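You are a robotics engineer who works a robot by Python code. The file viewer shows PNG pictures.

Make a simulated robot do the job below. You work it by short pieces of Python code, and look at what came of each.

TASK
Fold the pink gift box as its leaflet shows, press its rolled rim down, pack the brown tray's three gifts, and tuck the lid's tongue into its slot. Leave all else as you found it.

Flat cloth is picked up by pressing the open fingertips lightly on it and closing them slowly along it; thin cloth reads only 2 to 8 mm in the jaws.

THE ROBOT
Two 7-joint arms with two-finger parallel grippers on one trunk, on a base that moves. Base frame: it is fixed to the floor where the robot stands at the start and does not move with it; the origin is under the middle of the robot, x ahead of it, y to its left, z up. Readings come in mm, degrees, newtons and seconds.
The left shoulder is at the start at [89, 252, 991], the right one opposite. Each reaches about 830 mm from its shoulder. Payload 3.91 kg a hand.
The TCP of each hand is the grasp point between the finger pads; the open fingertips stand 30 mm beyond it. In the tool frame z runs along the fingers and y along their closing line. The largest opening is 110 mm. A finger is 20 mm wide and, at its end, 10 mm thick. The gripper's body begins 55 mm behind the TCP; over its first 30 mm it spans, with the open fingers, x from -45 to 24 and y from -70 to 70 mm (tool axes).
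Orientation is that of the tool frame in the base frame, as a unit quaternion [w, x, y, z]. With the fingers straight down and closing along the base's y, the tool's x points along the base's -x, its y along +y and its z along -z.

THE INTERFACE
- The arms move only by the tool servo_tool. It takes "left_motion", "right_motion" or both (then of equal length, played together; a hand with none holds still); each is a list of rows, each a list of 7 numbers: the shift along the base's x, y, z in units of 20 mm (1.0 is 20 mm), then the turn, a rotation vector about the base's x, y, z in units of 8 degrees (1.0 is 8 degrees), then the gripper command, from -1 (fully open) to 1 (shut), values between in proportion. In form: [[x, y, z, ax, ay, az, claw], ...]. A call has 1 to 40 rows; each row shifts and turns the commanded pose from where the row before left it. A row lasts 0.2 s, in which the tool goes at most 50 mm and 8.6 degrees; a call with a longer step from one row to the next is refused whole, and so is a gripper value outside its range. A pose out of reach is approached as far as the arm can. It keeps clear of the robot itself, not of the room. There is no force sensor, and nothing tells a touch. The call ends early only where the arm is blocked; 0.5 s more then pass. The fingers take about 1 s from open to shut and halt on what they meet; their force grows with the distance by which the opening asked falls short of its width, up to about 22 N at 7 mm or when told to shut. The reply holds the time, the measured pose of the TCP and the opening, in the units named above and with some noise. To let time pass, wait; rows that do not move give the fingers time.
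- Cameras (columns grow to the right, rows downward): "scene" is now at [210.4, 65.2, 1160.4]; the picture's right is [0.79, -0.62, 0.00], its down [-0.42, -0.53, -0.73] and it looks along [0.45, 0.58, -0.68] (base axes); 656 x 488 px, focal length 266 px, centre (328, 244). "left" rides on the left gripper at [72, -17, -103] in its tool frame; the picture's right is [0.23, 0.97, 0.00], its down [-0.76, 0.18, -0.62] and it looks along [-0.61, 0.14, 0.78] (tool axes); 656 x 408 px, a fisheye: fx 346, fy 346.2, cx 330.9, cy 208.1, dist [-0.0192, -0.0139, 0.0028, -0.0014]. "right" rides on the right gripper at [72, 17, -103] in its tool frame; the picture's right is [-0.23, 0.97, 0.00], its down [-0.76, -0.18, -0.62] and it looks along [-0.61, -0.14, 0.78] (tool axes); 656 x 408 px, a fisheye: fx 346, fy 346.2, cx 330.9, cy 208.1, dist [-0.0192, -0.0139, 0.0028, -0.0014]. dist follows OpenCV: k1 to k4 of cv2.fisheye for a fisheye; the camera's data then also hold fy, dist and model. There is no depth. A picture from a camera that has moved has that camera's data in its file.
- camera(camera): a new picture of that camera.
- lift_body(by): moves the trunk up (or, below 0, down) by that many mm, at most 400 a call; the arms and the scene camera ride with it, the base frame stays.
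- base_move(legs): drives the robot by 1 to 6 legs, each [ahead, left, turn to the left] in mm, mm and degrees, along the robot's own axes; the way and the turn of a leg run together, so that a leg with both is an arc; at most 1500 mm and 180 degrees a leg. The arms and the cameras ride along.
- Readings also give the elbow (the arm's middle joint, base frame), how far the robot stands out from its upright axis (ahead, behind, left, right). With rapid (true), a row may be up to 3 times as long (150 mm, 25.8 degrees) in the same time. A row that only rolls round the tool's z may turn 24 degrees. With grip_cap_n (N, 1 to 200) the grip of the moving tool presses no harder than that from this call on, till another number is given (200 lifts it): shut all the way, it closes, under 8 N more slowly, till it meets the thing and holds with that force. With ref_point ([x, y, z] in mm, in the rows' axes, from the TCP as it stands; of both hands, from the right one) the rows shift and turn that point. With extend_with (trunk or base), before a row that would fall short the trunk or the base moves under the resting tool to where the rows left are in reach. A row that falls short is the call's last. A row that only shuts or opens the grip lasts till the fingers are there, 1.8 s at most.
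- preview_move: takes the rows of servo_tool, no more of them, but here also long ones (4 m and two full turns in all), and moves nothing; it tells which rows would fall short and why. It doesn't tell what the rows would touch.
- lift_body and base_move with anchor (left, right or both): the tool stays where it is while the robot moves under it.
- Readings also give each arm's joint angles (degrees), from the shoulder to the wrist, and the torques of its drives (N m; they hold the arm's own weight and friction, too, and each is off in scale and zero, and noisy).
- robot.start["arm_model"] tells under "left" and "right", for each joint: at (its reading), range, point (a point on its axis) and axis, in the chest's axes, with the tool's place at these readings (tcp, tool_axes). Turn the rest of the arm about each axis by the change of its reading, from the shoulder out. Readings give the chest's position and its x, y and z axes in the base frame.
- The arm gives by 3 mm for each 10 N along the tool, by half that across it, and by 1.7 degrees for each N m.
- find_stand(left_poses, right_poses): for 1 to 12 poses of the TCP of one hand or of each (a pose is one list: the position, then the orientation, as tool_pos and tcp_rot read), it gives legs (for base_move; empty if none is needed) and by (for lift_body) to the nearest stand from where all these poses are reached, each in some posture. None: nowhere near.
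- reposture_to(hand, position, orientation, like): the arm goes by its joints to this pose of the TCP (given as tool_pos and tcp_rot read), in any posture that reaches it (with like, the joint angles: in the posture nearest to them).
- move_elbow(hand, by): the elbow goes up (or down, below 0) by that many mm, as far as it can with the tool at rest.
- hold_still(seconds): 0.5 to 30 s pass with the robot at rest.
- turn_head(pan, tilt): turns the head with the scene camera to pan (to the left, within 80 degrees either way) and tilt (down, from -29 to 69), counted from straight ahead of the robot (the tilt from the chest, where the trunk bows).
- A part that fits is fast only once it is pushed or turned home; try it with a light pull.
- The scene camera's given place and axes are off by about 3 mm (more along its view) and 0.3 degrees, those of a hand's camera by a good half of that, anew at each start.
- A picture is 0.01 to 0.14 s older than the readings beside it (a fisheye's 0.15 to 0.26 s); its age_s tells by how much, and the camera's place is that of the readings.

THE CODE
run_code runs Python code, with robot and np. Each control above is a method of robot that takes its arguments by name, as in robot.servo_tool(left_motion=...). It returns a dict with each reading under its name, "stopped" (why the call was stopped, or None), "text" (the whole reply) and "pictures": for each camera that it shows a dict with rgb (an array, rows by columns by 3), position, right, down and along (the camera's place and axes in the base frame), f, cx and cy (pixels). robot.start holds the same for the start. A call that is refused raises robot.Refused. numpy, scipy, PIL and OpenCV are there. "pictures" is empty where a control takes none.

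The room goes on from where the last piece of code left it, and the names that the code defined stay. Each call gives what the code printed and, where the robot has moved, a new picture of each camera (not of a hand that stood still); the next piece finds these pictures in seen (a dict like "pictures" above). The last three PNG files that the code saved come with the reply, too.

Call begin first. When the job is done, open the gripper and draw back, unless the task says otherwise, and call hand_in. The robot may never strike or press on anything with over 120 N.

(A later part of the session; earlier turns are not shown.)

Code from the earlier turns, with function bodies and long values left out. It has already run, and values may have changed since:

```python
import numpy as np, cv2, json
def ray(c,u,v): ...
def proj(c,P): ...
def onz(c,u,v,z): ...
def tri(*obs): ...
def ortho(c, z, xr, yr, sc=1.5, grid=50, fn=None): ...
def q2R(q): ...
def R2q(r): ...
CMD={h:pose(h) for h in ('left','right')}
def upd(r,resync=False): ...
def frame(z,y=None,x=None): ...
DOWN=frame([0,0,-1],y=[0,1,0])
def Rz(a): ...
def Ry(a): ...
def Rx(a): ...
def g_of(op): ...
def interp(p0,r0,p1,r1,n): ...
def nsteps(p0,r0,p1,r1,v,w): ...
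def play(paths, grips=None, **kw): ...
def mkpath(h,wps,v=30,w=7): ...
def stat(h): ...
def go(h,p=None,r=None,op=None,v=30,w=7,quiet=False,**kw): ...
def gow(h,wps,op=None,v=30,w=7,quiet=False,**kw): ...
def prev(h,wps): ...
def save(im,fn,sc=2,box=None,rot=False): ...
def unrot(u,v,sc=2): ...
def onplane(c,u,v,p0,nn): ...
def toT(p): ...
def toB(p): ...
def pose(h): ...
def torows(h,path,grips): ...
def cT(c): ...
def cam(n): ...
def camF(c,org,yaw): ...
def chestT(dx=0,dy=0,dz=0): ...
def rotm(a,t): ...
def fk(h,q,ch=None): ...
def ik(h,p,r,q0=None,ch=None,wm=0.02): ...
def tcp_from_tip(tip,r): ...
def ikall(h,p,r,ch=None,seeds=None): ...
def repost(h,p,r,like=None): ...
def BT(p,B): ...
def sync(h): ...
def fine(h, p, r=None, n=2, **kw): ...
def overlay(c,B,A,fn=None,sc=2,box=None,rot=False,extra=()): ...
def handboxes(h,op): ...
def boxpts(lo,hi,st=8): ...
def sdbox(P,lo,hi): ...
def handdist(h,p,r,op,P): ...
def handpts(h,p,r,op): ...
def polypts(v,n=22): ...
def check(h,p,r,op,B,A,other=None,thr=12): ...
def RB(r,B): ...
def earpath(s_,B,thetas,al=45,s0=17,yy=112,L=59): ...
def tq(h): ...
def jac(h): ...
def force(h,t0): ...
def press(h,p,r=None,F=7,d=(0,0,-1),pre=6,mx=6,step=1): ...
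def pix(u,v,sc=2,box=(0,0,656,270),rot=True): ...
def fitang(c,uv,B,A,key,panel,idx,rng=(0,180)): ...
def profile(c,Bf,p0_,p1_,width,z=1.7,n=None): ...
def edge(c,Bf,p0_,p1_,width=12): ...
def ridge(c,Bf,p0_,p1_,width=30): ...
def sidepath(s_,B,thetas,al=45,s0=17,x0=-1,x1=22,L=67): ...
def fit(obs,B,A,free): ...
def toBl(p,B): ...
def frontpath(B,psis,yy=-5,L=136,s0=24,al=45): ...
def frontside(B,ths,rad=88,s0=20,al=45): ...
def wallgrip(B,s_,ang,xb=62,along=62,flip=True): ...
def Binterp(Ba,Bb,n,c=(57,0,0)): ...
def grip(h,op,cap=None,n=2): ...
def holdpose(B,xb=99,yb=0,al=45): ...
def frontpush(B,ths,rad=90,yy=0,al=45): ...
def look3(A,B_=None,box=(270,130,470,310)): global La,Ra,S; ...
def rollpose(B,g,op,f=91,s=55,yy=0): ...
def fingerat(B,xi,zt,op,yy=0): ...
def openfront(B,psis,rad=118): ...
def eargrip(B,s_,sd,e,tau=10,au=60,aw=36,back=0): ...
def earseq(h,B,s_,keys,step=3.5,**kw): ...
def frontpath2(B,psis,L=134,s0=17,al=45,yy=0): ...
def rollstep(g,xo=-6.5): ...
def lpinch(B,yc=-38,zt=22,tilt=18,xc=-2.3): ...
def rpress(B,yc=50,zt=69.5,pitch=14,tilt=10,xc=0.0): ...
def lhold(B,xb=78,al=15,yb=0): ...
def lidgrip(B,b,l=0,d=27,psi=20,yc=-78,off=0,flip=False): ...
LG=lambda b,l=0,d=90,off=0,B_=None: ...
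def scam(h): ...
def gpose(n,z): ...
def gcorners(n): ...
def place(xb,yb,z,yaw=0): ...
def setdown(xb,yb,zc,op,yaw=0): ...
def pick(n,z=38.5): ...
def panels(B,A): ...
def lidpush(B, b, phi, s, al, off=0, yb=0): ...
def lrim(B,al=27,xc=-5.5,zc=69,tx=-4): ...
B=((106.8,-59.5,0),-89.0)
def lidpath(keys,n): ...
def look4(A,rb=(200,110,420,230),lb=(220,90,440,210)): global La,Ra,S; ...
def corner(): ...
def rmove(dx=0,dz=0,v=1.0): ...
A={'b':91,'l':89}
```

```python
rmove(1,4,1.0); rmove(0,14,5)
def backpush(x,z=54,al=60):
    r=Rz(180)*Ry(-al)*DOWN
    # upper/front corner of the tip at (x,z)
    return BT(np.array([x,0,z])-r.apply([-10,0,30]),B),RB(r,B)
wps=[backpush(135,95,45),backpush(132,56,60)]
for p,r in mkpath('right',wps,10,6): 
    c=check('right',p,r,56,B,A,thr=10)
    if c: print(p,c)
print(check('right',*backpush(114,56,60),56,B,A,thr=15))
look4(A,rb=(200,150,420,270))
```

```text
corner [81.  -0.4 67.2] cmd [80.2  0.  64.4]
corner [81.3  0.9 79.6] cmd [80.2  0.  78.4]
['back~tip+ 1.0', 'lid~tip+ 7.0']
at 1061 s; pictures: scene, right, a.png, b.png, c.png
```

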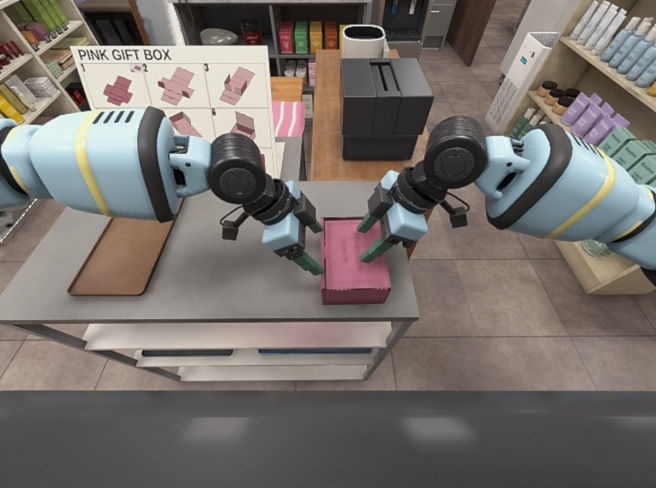

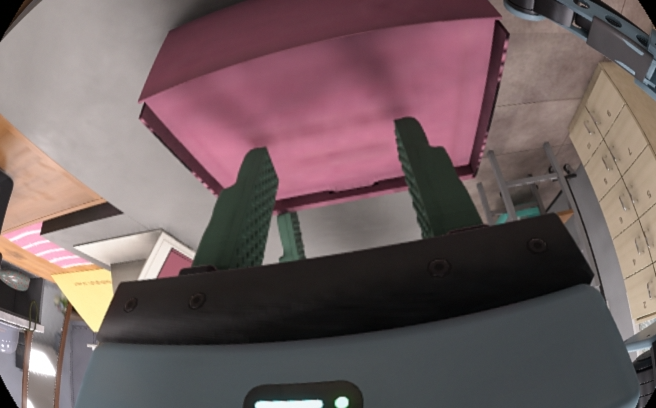

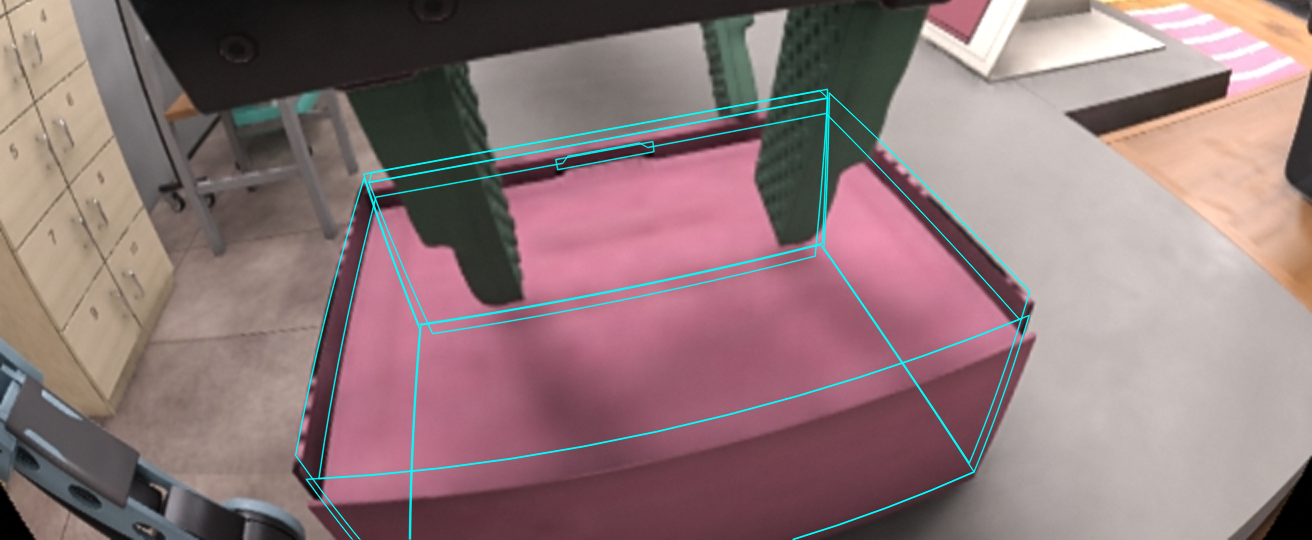

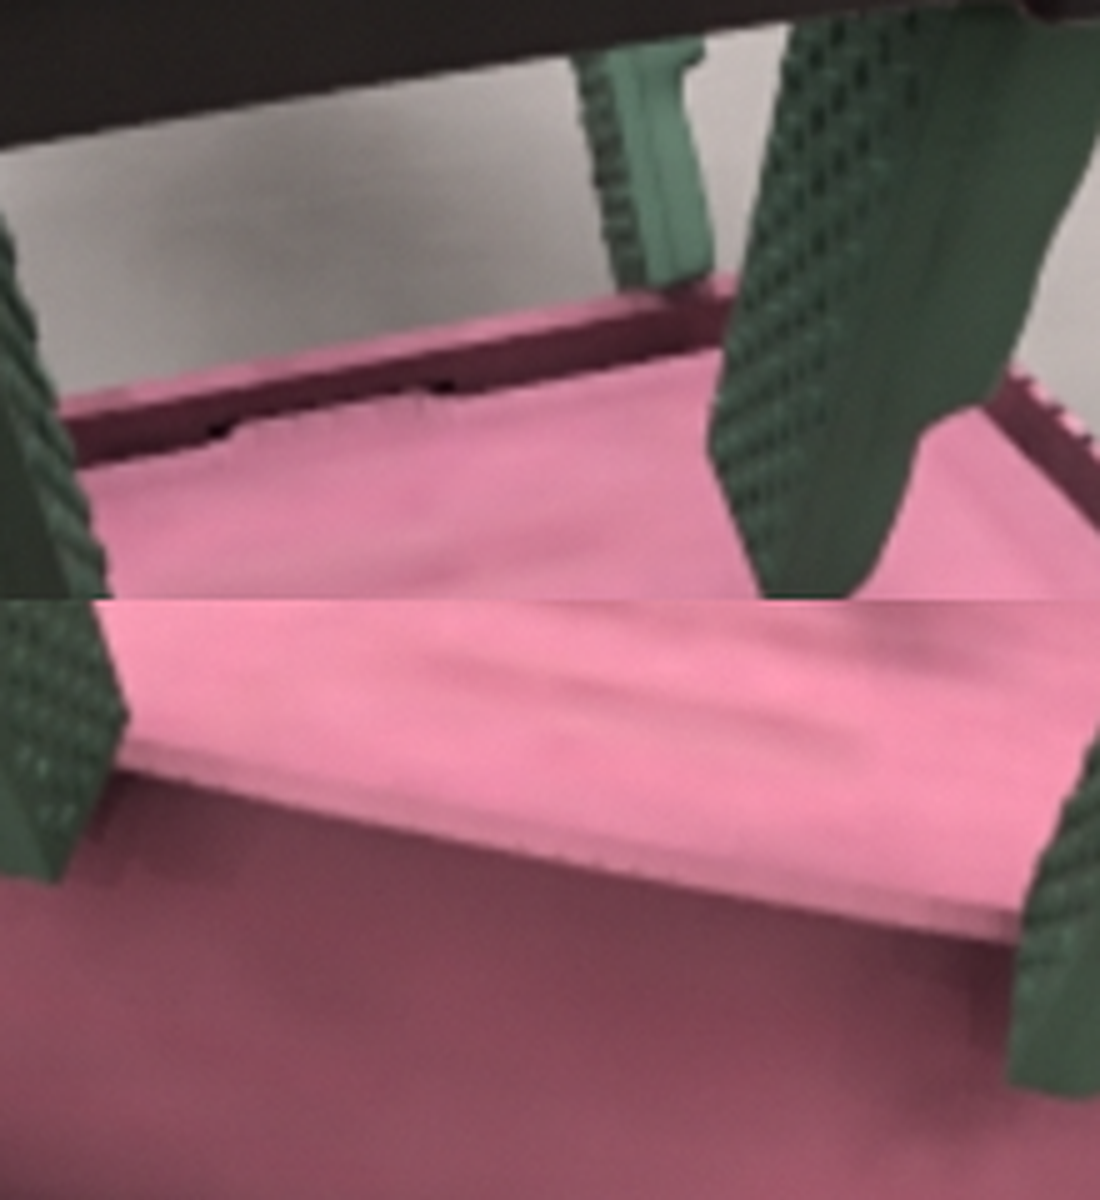

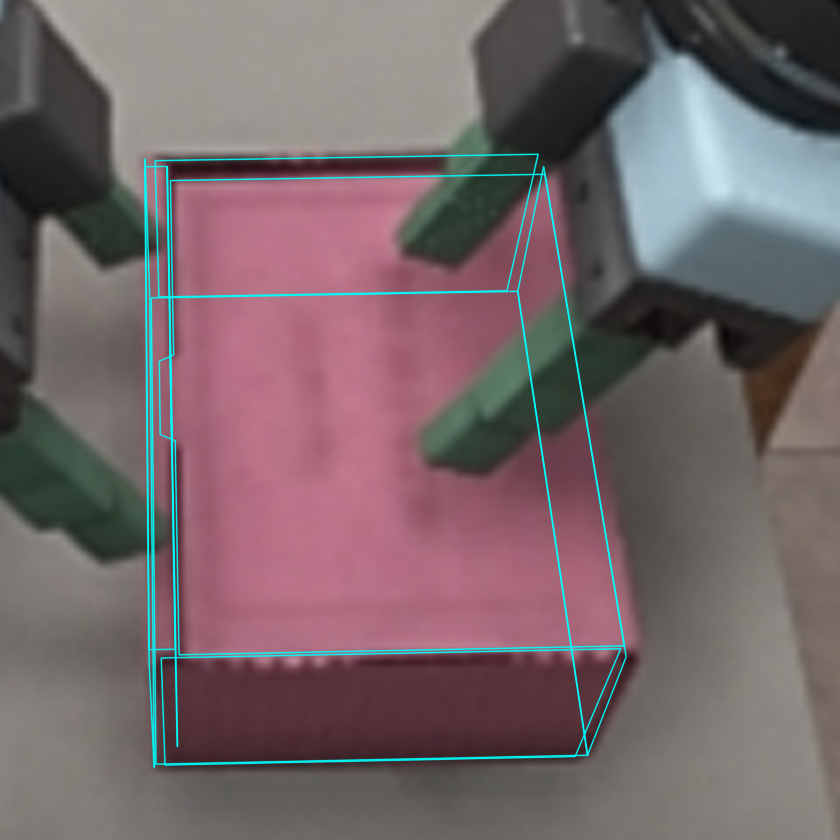

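```python
gow('right',wps,v=12,w=5,quiet=True)
go('right',*backpush(123,56),v=3,quiet=True); t0=tq('right'); tl=tq('left')
def fcorner():
    p,r=pose('right'); return toBl(p+r.apply([-10,0,30]),B)
ims=[]
for x in np.arange(120,108,-1.5):
    go('right',*backpush(x,56),v=2,quiet=True); f=force('right',t0); print(x,f,fcorner(),force('left',tl),pose('left')[0])
    if f[1]>6: break
upd(robot.hold_still(seconds=1))
look4(A,rb=(200,100,420,220))
```

```text
120.0 [-0.2 -0.5  0.1] [121.1  -0.1  58.7] [ 0.1  0.1 -0.1] [107.  -37.4  93.4]
118.5 [-0.7 -0.5 -0.5] [121.2   0.8  56. ] [-0.2  0.6 -0.1] [107.  -37.4  93.4]
117.0 [0.  0.2 0.1] [117.7  -0.9  57.2] [-0.2  0.7  0.1] [107.  -37.4  93.4]
115.5 [-1.8  0.4  1.2] [117.5  -1.1  57.5] [-0.6  1.2  0.5] [107.  -37.6  93.4]
114.0 [-0.4  4.2 -0.2] [117.9  -1.3  57.6] [-0.4  0.4  1. ] [107.  -37.5  93.4]
112.5 [ 0.5  6.2 -0.6] [117.5  -1.3  58. ] [-0.4 -0.5  0.8] [107.  -37.3  93.4]
at 1069 s; pictures: scene, right, a.png, b.png, c.png
```

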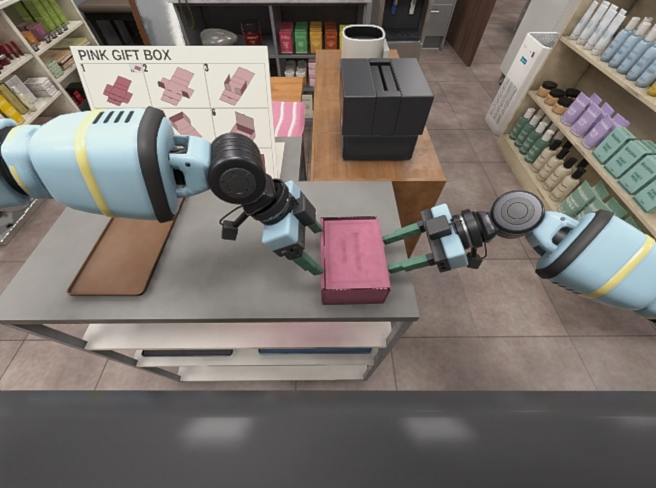

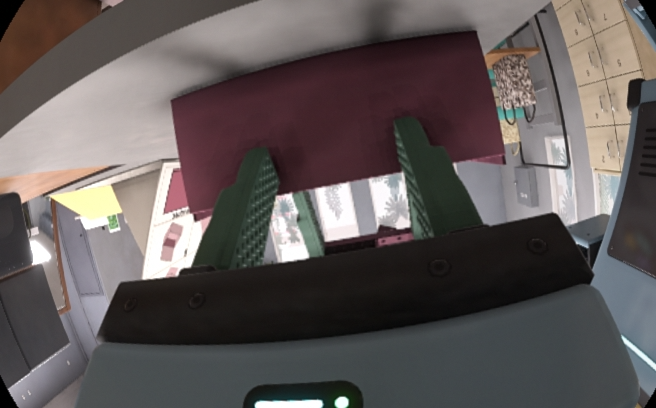

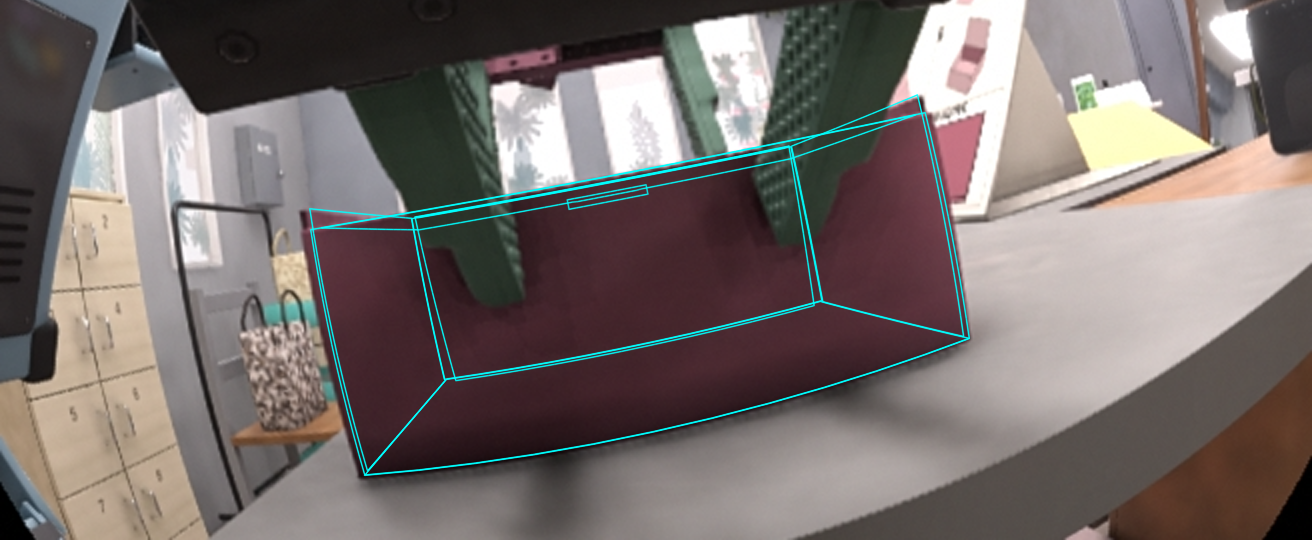

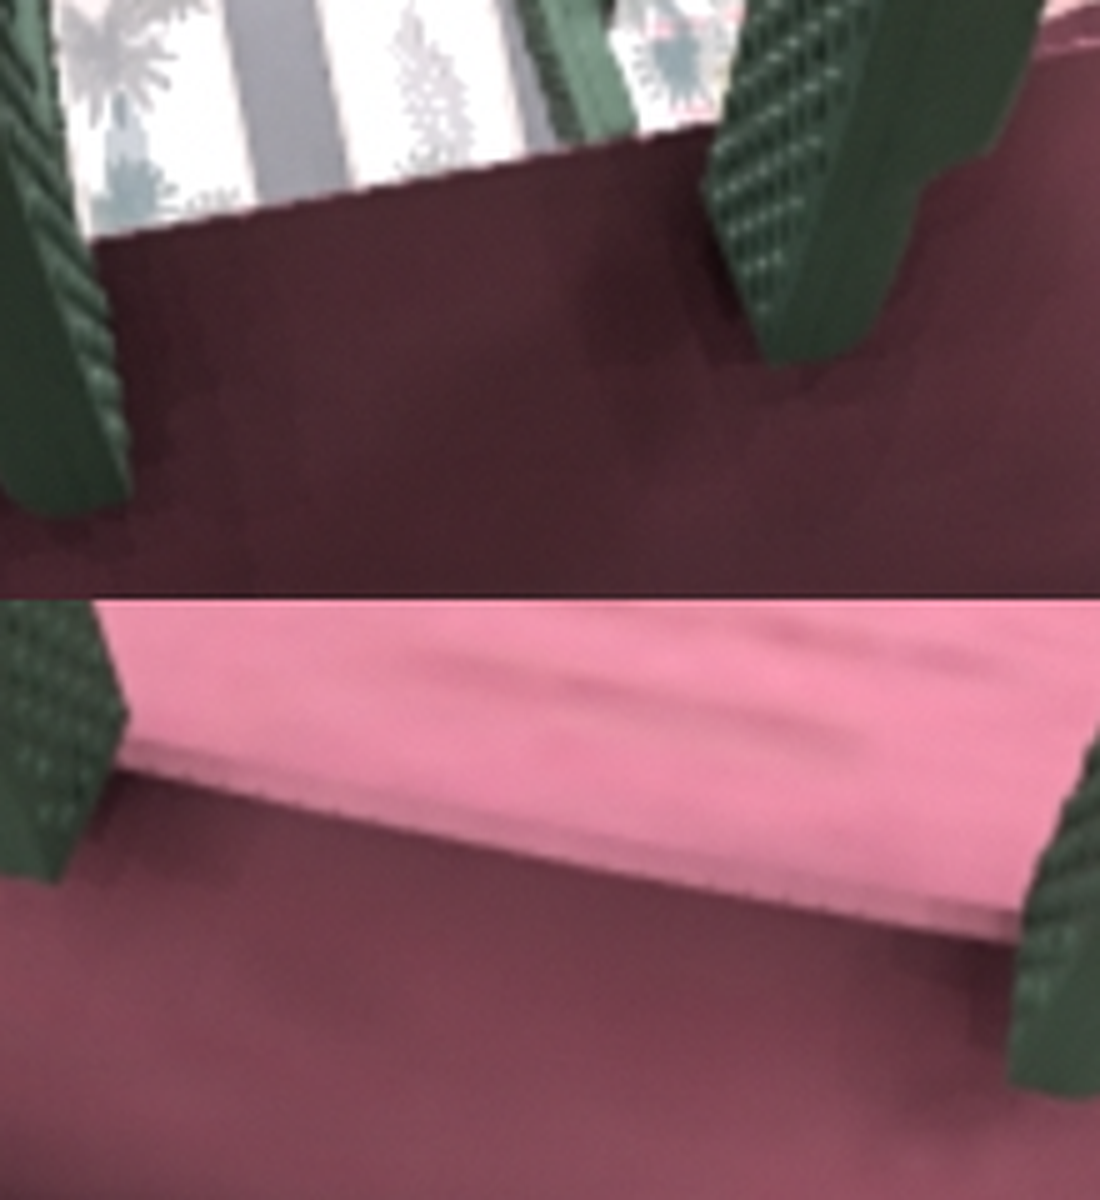

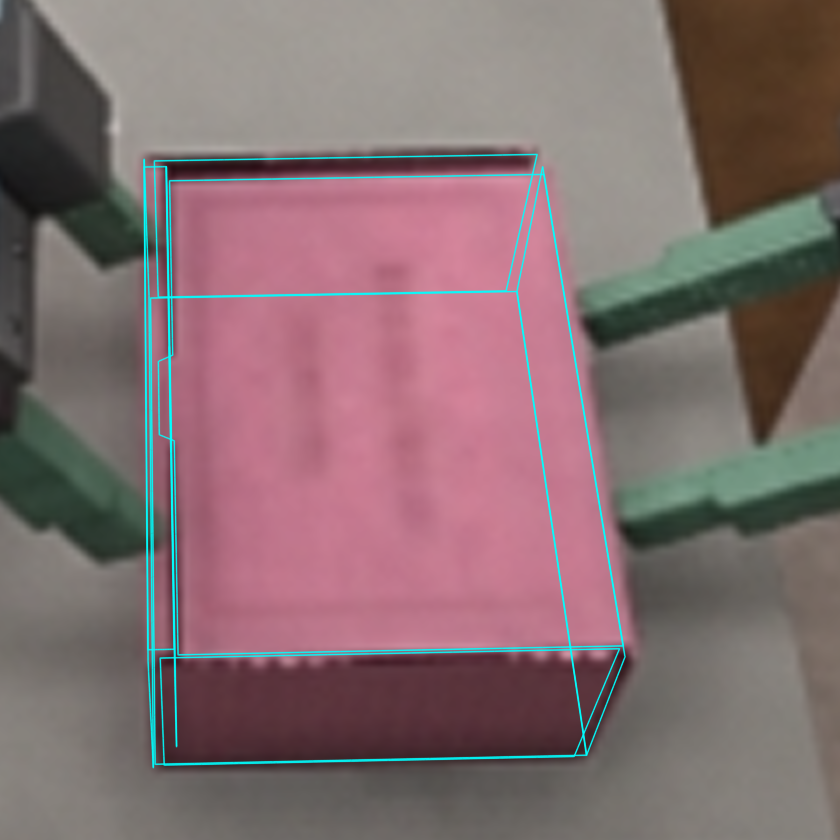

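```python
upd(robot.hold_still(seconds=12))
print(force('right',t0),fcorner())
go('right',*backpush(122,56),v=2,quiet=True)
gow('right',[backpush(135,58,60),backpush(135,100,40)],v=10,w=5,quiet=True)
# camera above the lid, looking down on the tongue
def campose(h,cpos,al,yawB=180):
    r=Rz(yawB)*Ry(-al)*DOWN; off=np.array([72,17 if h=='right' else -17,-103])
    return BT(np.array(cpos,float)-r.apply(off),B),RB(r,B)
for cp,al in (((115,0,215),0),((95,0,220),-10),((80,0,220),-15)):
    p,r=campose('right',cp,al); q,e,m,_=ik('right',p,r); print(cp,toBl(p,B),q,e,m,check('right',p,r,100,B,A,other=(*CMD['left'],84),thr=25))
```

```text
[-0.3  4.5  0.5] [115.2   1.2  56.8]
(115, 0, 215) [ 43.  17. 112.] [120.8  17.5 -98.8  95.1  92.6 -82.  -14. ] 0.004008833494435705 33.03931741242627 ['sideL~tip- 13.4', 'lid~tip+ 18.3', 'OTHER body 8']
(95, 0, 220) [ 42.   17.  106.1] [ 124.2   11.  -104.6   90.6   94.4  -86.4  -12.8] 0.004198796927495942 28.55190064700109 ['sideL~tip- 7.0', 'lid~tip+ 11.1', 'OTHER body -5']
(80, 0, 220) [ 37.1  17.  101.9] [ 125.1    6.8 -107.3   87.4   95.4  -88.8  -12.5] 0.004297695677244088 26.185931797703134 ['sideL~tip- 3.6', 'lid~tip+ 6.7', 'OTHER body -12']
at 1084 s; pictures: scene, right
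```

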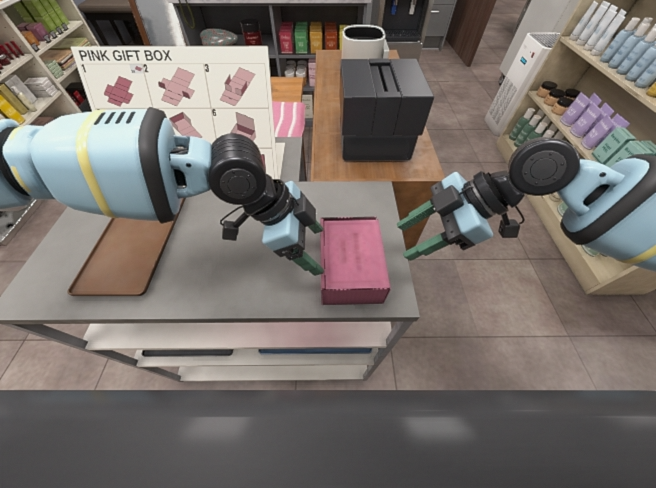

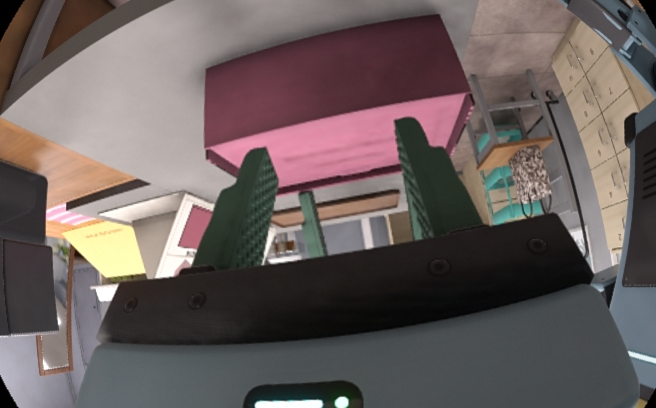

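```python
go('right',*backpush(200,130,40),v=15,quiet=True)
p,r=CMD['left']
go('left',p+[0,0,12],v=2,quiet=True); go('left',p+[0,5,45],v=10,quiet=True)
# left: camera on the near side, above the front wall
pv,rv2=place(25,20,116)
print(check('left',pv,rv2,100,B,A,other=(*CMD['right'],56),thr=25))
go('left',pv+[0,10,25],rv2,op=100,v=15,w=7,quiet=True); go('left',pv,v=8,quiet=True)
I1=scam('left'); save(I1,'a.png',2,(0,0,656,270),rot=True)
cb=camF(I1,*B); print(cb['position'])
ortho(cb,64,(-15,125),(-90,90),6,0,'b.png');
```

```text
['lid~tip- 22.3', 'OTHER tip- 108']
[ 41.4 -52.2 220.2]
at 1094 s; pictures: scene, right, left, a.png, b.png
```

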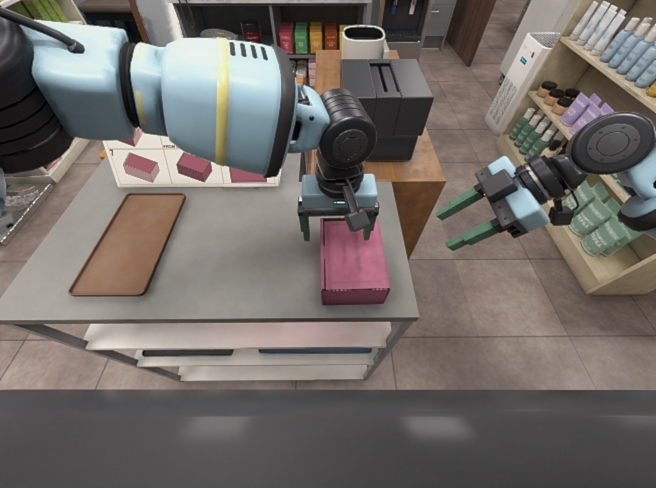

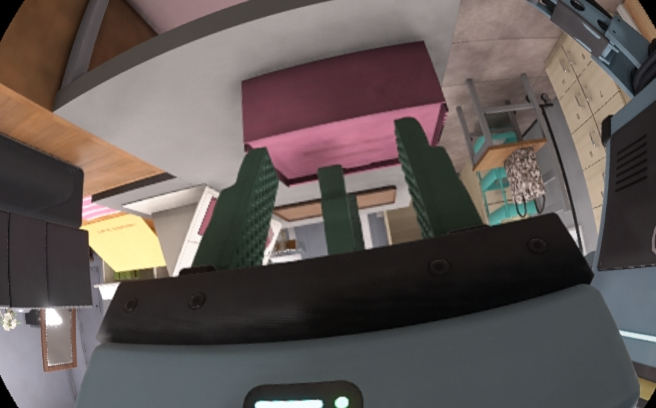

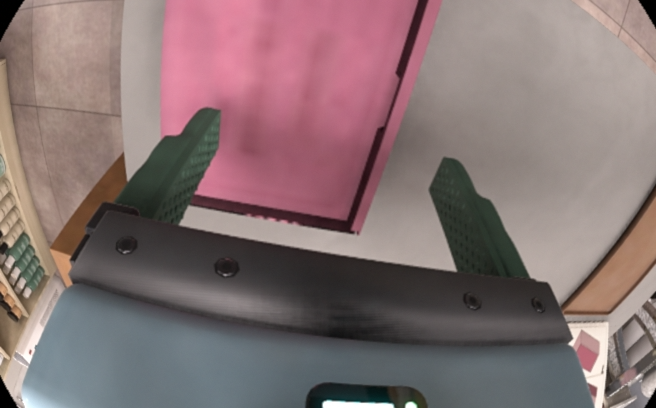

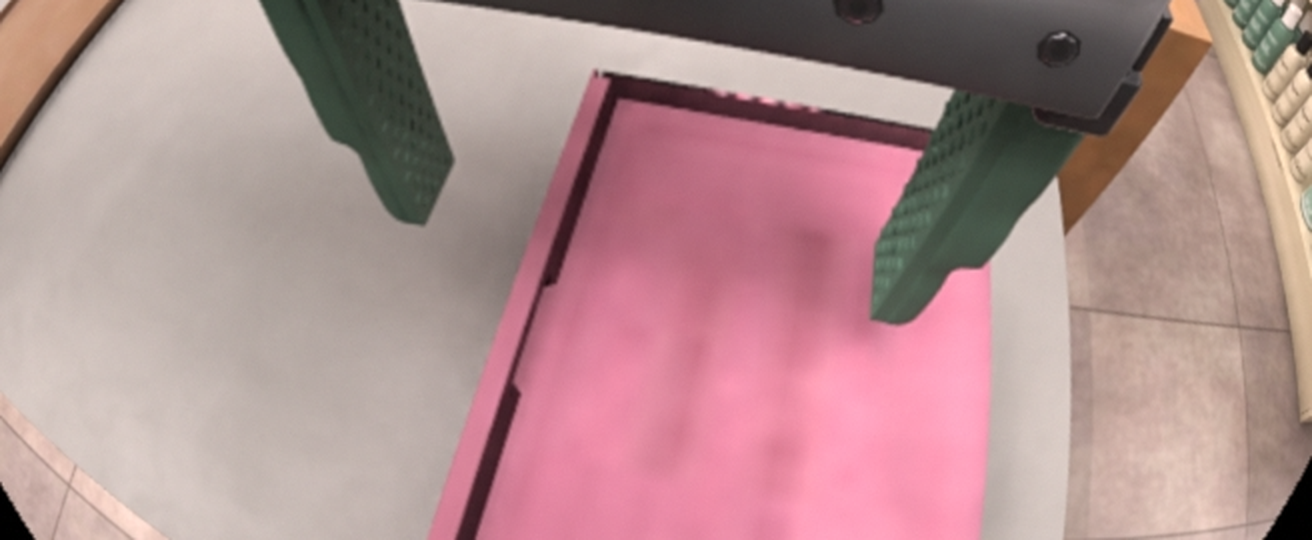

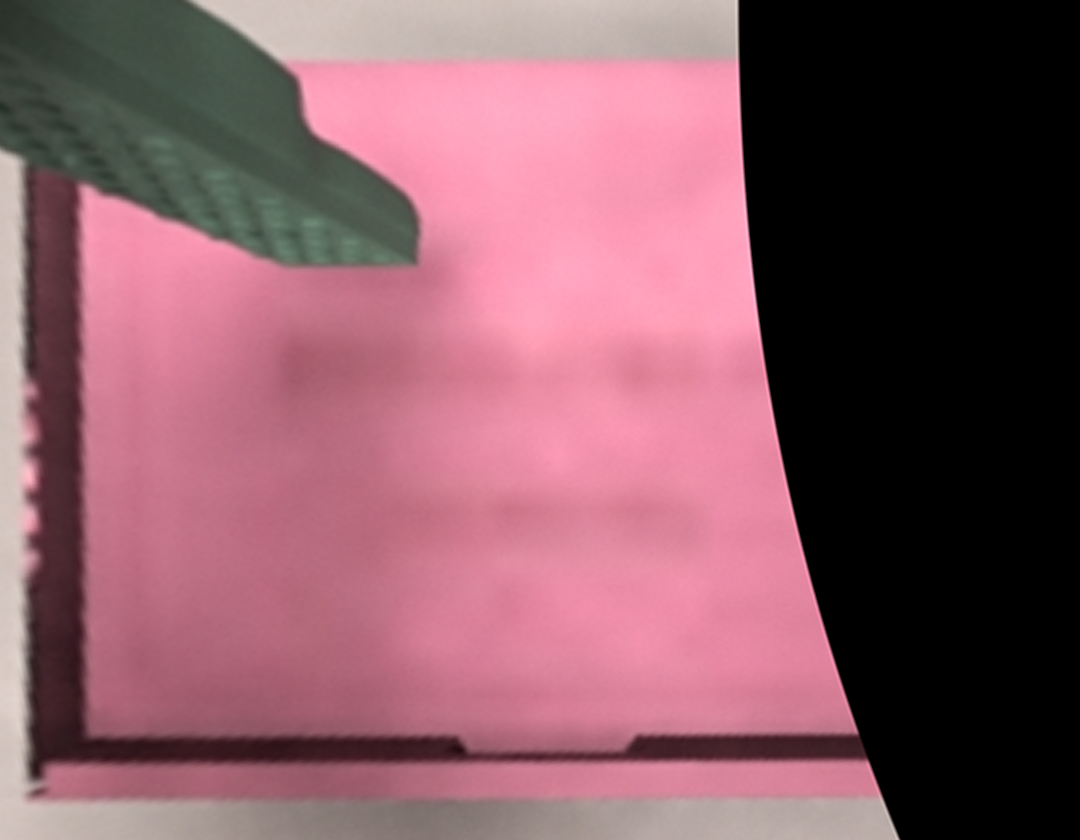

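```python
go('right',*backpush(260,170,40),v=15,quiet=True)
go('left',*place(95,-40,118),v=12,quiet=True)
I2=scam('left'); cb=camF(I2,*B); print(cb['position'])
save(I2,'a.png',2,(0,0,656,270),rot=True)
go('left',*place(95,95,118),v=15,quiet=True)
I3=scam('left'); cb3=camF(I3,*B); print(cb3['position'])
save(I3,'b.png',2,(0,0,656,270),rot=True)
im=np.concatenate([ortho(cb3,64,(95,125),(60,92),14,0),ortho(cb,64,(95,125),(-92,-60),14,0)],1); save(im,'c.png',1)
```

```text
[ 113.4 -113.   220.8]
[113.4  20.9 220. ]
at 1101 s; pictures: scene, right, left, a.png, b.png, c.png
```

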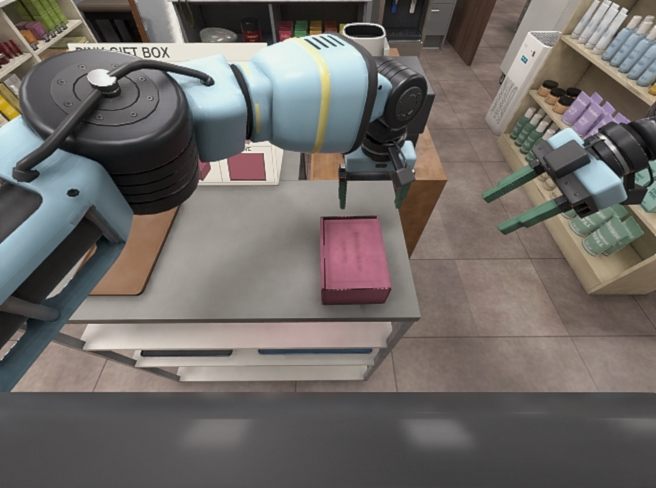

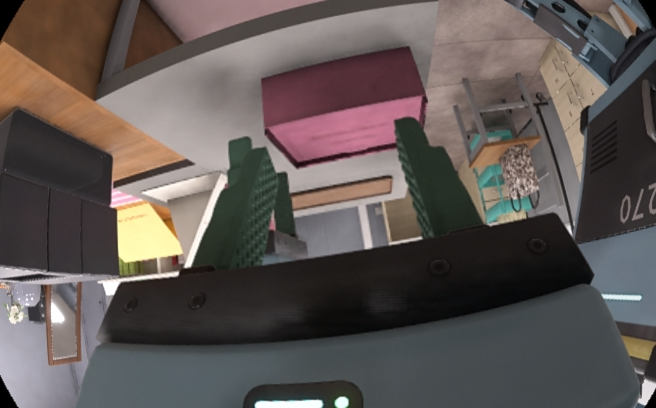

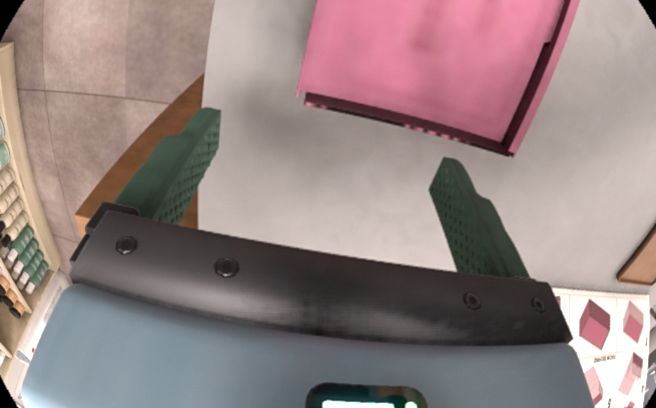

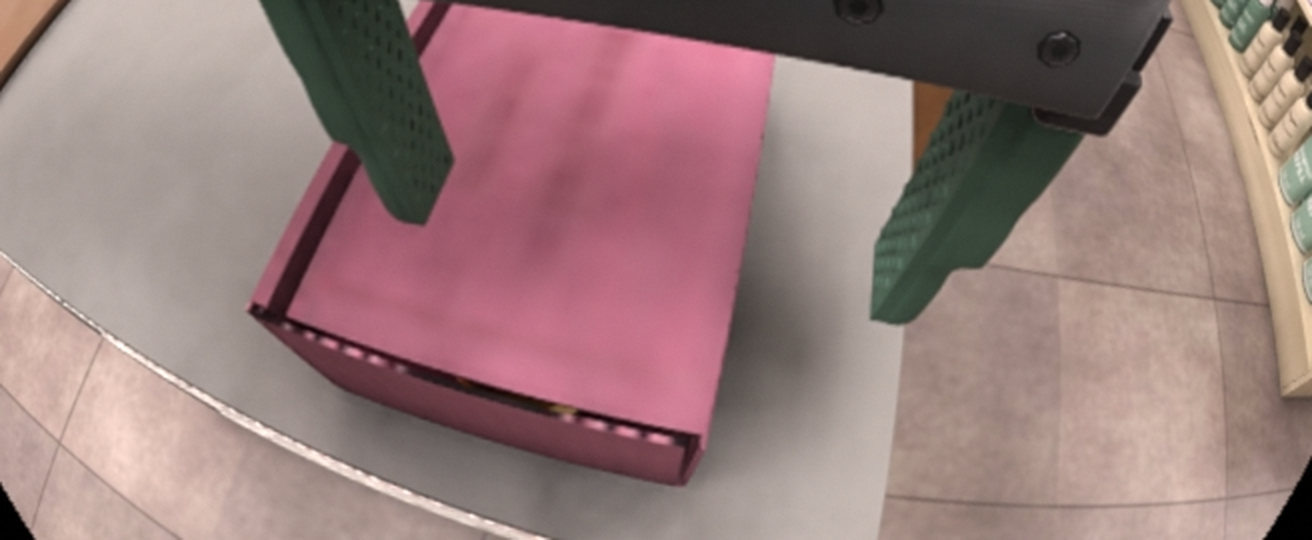

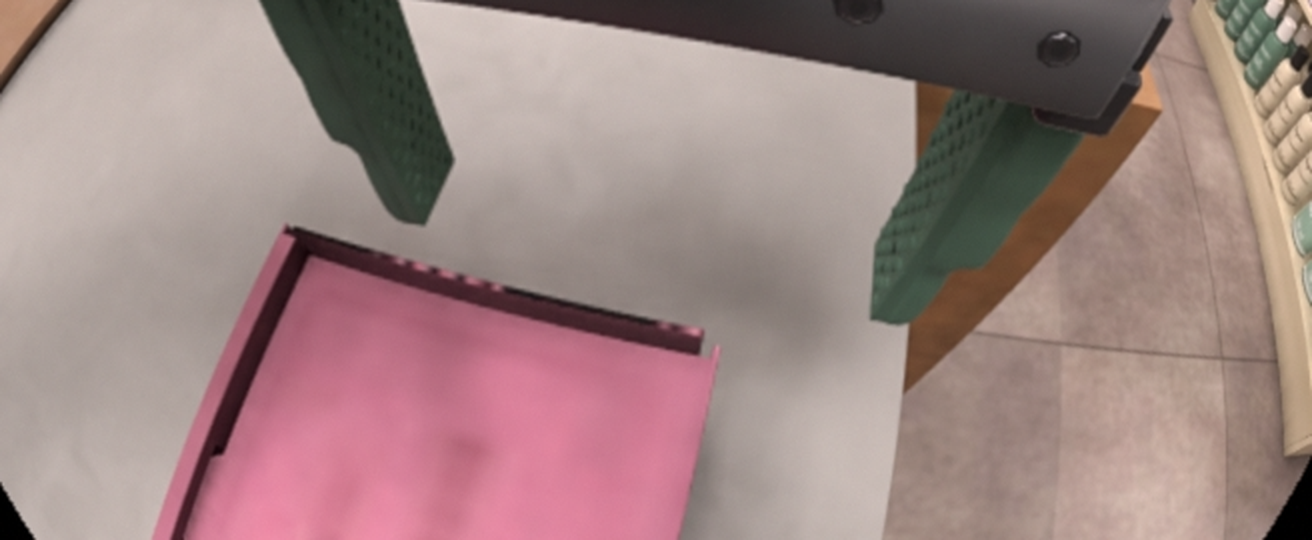

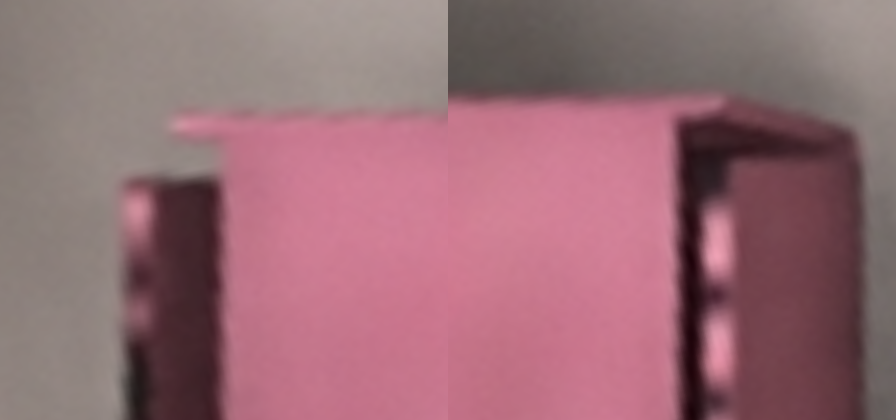

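```python
go('left',*place(-35,10,125),op=0,v=15,quiet=True)
print(check('left',*place(-16.8,0,81),0,B,A,thr=10))
go('left',*place(-24,0,81),v=8,quiet=True)
go('left',*place(-17.5,0,81),v=2); print(toBl(pose('left')[0],B))
gow('right',[backpush(160,90,50),backpush(132,56,60),(*backpush(122,56),3)],v=12,w=5,quiet=True)
def gapview():
    c=scam('left'); cb=camF(c,*B); return c,ortho(cb,64,(-14,14),(-70,-5),14,0)
c,g0=gapview(); save(c,'a.png',2,(0,0,656,270),rot=True); save(g0,'b.png',1); print(camF(c,*B)['position'],fcorner())
```

```text
['front~tip- 1.3', 'rim~tip- 1.3', 'inner~tip- 7.8', 'slot~tip- 7.8', 'lid~tip- 4.7']
left p [105.7 -41.8  80.2] err [-0.8  0.2 -0.8] rerr [-0.  -0.2  0.2] open 0.0 j [ 130.    13.2 -114.5   98.2   99.5  -67.2   81.8]
[-17.7  -0.8  80.2]
[ -0.3 -73.7 183.9] [125.4  -0.5  56.8]
at 1112 s; pictures: scene, right, left, a.png, b.png
```

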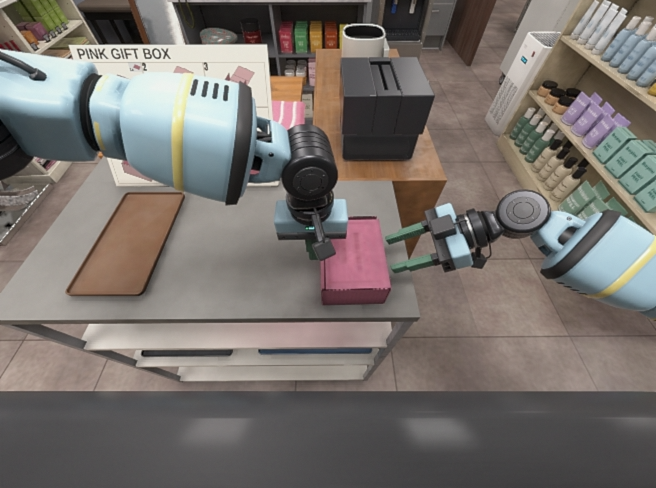

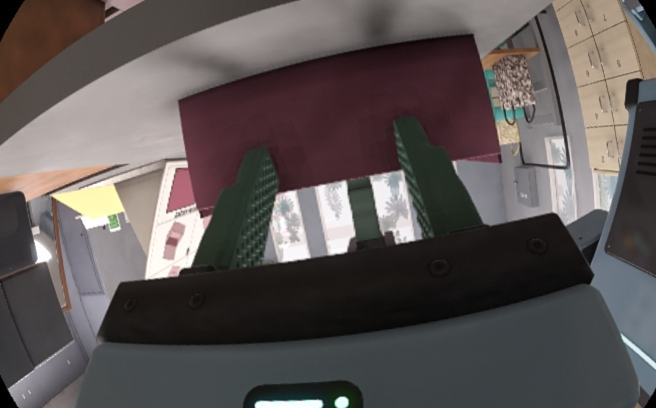

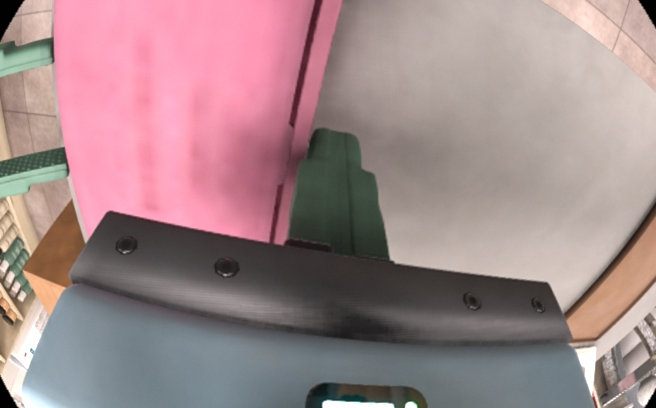

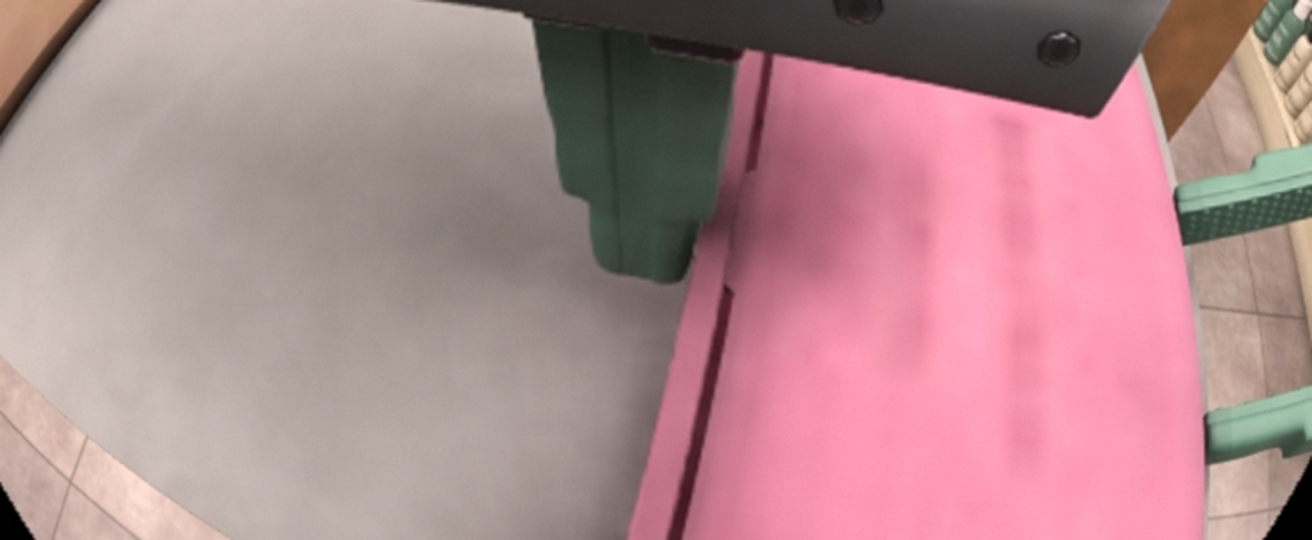

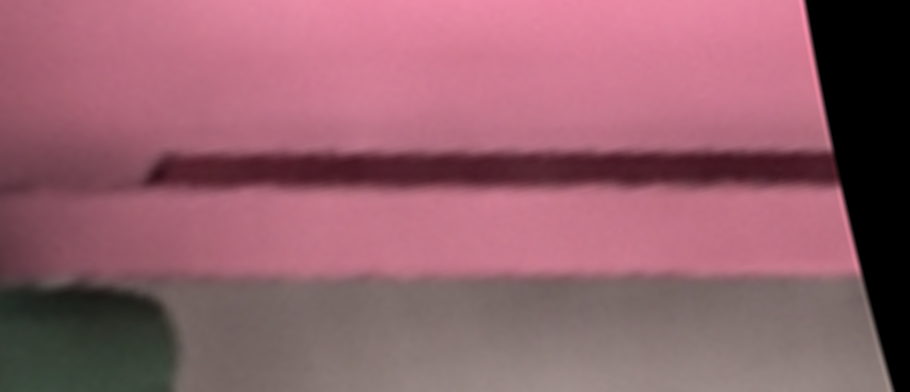

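```python
def gapm(g):
    pr_=g[:,300:700,0].astype(float).mean(1); i=pr_[:330].argmin(); hi=(pr_[max(i-45,0):i-30].mean()+pr_[i+30:i+45].mean())/2
    w=np.clip((hi-pr_[i-40:i+40])/(hi-pr_[i]),0,1)
    return round(w.sum()/14,2), round(14-(i-40+(w*np.arange(80)).sum()/w.sum())/14,2), round(pr_[i])
print(gapm(g0)); t0=tq('right'); tl=tq('left'); ims=[g0[100:300]]
for x in (118,115,113,111,109,107):
    go('right',*backpush(x,56),v=1.5,quiet=True); c,g=gapview(); f=force('right',t0); ims.append(g[100:300])
    print(x,gapm(g),f,fcorner(),force('left',tl),toBl(pose('left')[0],B))
    if f[1]>11: break
save(np.concatenate(ims,0),'b.png',0.8)
```

```text
(np.float64(2.48), np.float64(1.98), 77)
118 (np.float64(2.53), np.float64(2.0), 78) [-0.5 -0.2  0.3] [119.5   1.3  55.2] [ 0.  -0.2 -0.4] [-17.6  -0.9  80.2]
115 (np.float64(2.53), np.float64(2.01), 76) [ 0.4  0.5 -0.4] [117.7   0.2  57.2] [-0.1 -0.  -0.2] [-17.6  -0.9  80.2]
113 (np.float64(2.51), np.float64(0.01), 68) [ 0.9  1.1 -0.9] [114.7   0.6  57.4] [-0.3 -0.2 -0.3] [-17.6  -0.9  80.2]
111 (np.float64(1.95), np.float64(-0.7), 59) [0.9 3.4 0. ] [113.5   0.3  56.3] [ 0.1 -2.  -0.2] [-17.8  -1.   80.2]
109 (np.float64(1.84), np.float64(-1.34), 63) [0.9 5.4 0.1] [114.1   0.3  56.8] [ 0.5 -3.1 -0.2] [-17.4  -1.4  80.6]
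107 (np.float64(1.85), np.float64(-1.75), 62) [0.9 7.4 0.7] [112.2   0.2  57.5] [ 0.1 -5.6 -0.6] [-20.   -1.1  79.7]
at 1122 s; pictures: scene, right, b.png
```

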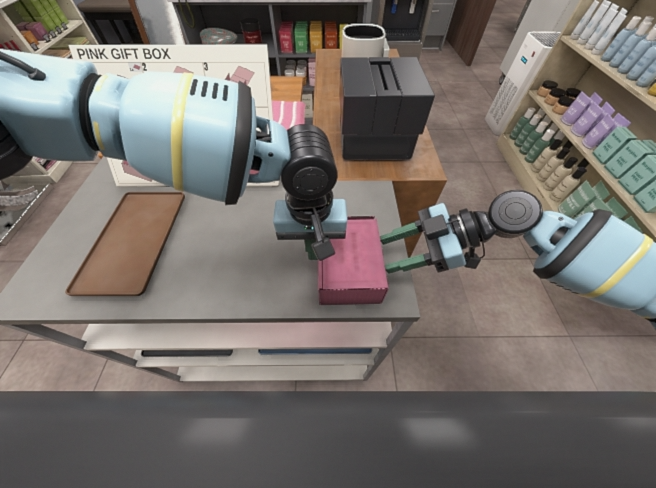

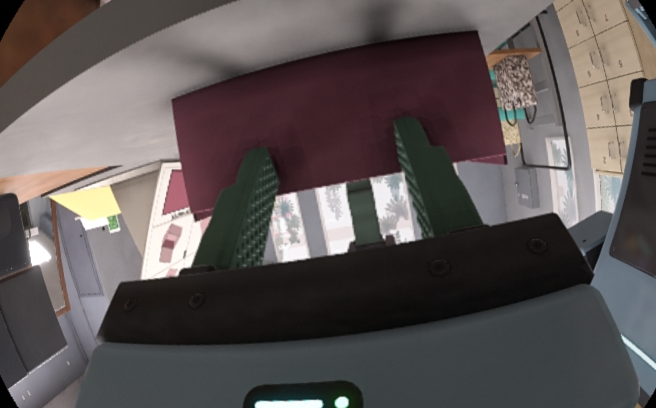

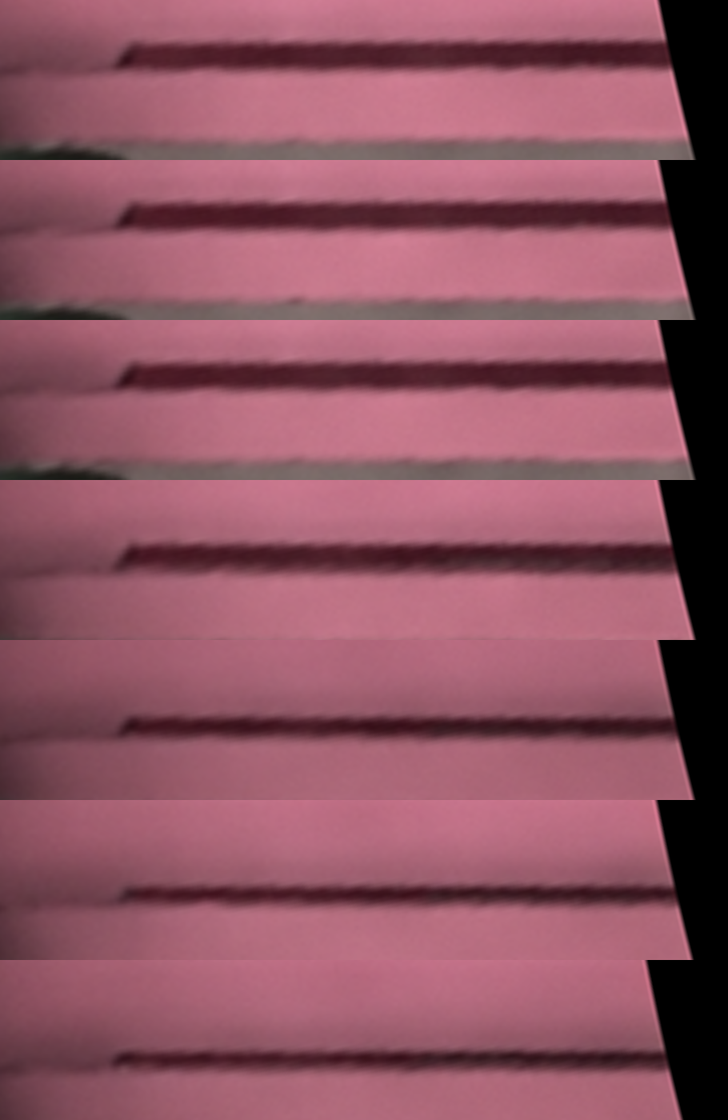

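```python
upd(robot.hold_still(seconds=20))
c,g=gapview(); print(gapm(g),force('right',t0),fcorner()); ims=[g[130:330]]
S1=cam('scene'); R1=cam('right')
for x in (111,114,118):
    go('right',*backpush(x,56),v=1,quiet=True); c,g=gapview(); ims.append(g[130:330]); print(x,gapm(g),fcorner())
upd(robot.hold_still(seconds=10)); c,g=gapview(); ims.append(g[130:330]); print(gapm(g))
S2=cam('scene')
save(np.concatenate(ims,0),'b.png',0.8)
save(np.concatenate([S1['rgb'][205:310,360:400],S2['rgb'][205:310,360:400]],1),'c.png',9)
```

```text
(np.float64(1.69), np.float64(-1.82), 78) [0.4 5.8 0.9] [111.7   1.5  56.9]
111 (np.float64(1.58), np.float64(0.37), 86) [112.7   0.2  57.8]
114 (np.float64(1.64), np.float64(0.27), 71) [116.5  -0.   56.3]
118 (np.float64(1.67), np.float64(0.27), 75) [120.2  -0.3  57.2]
(np.float64(1.81), np.float64(0.32), 69)
at 1159 s; pictures: scene, right, b.png, c.png
```

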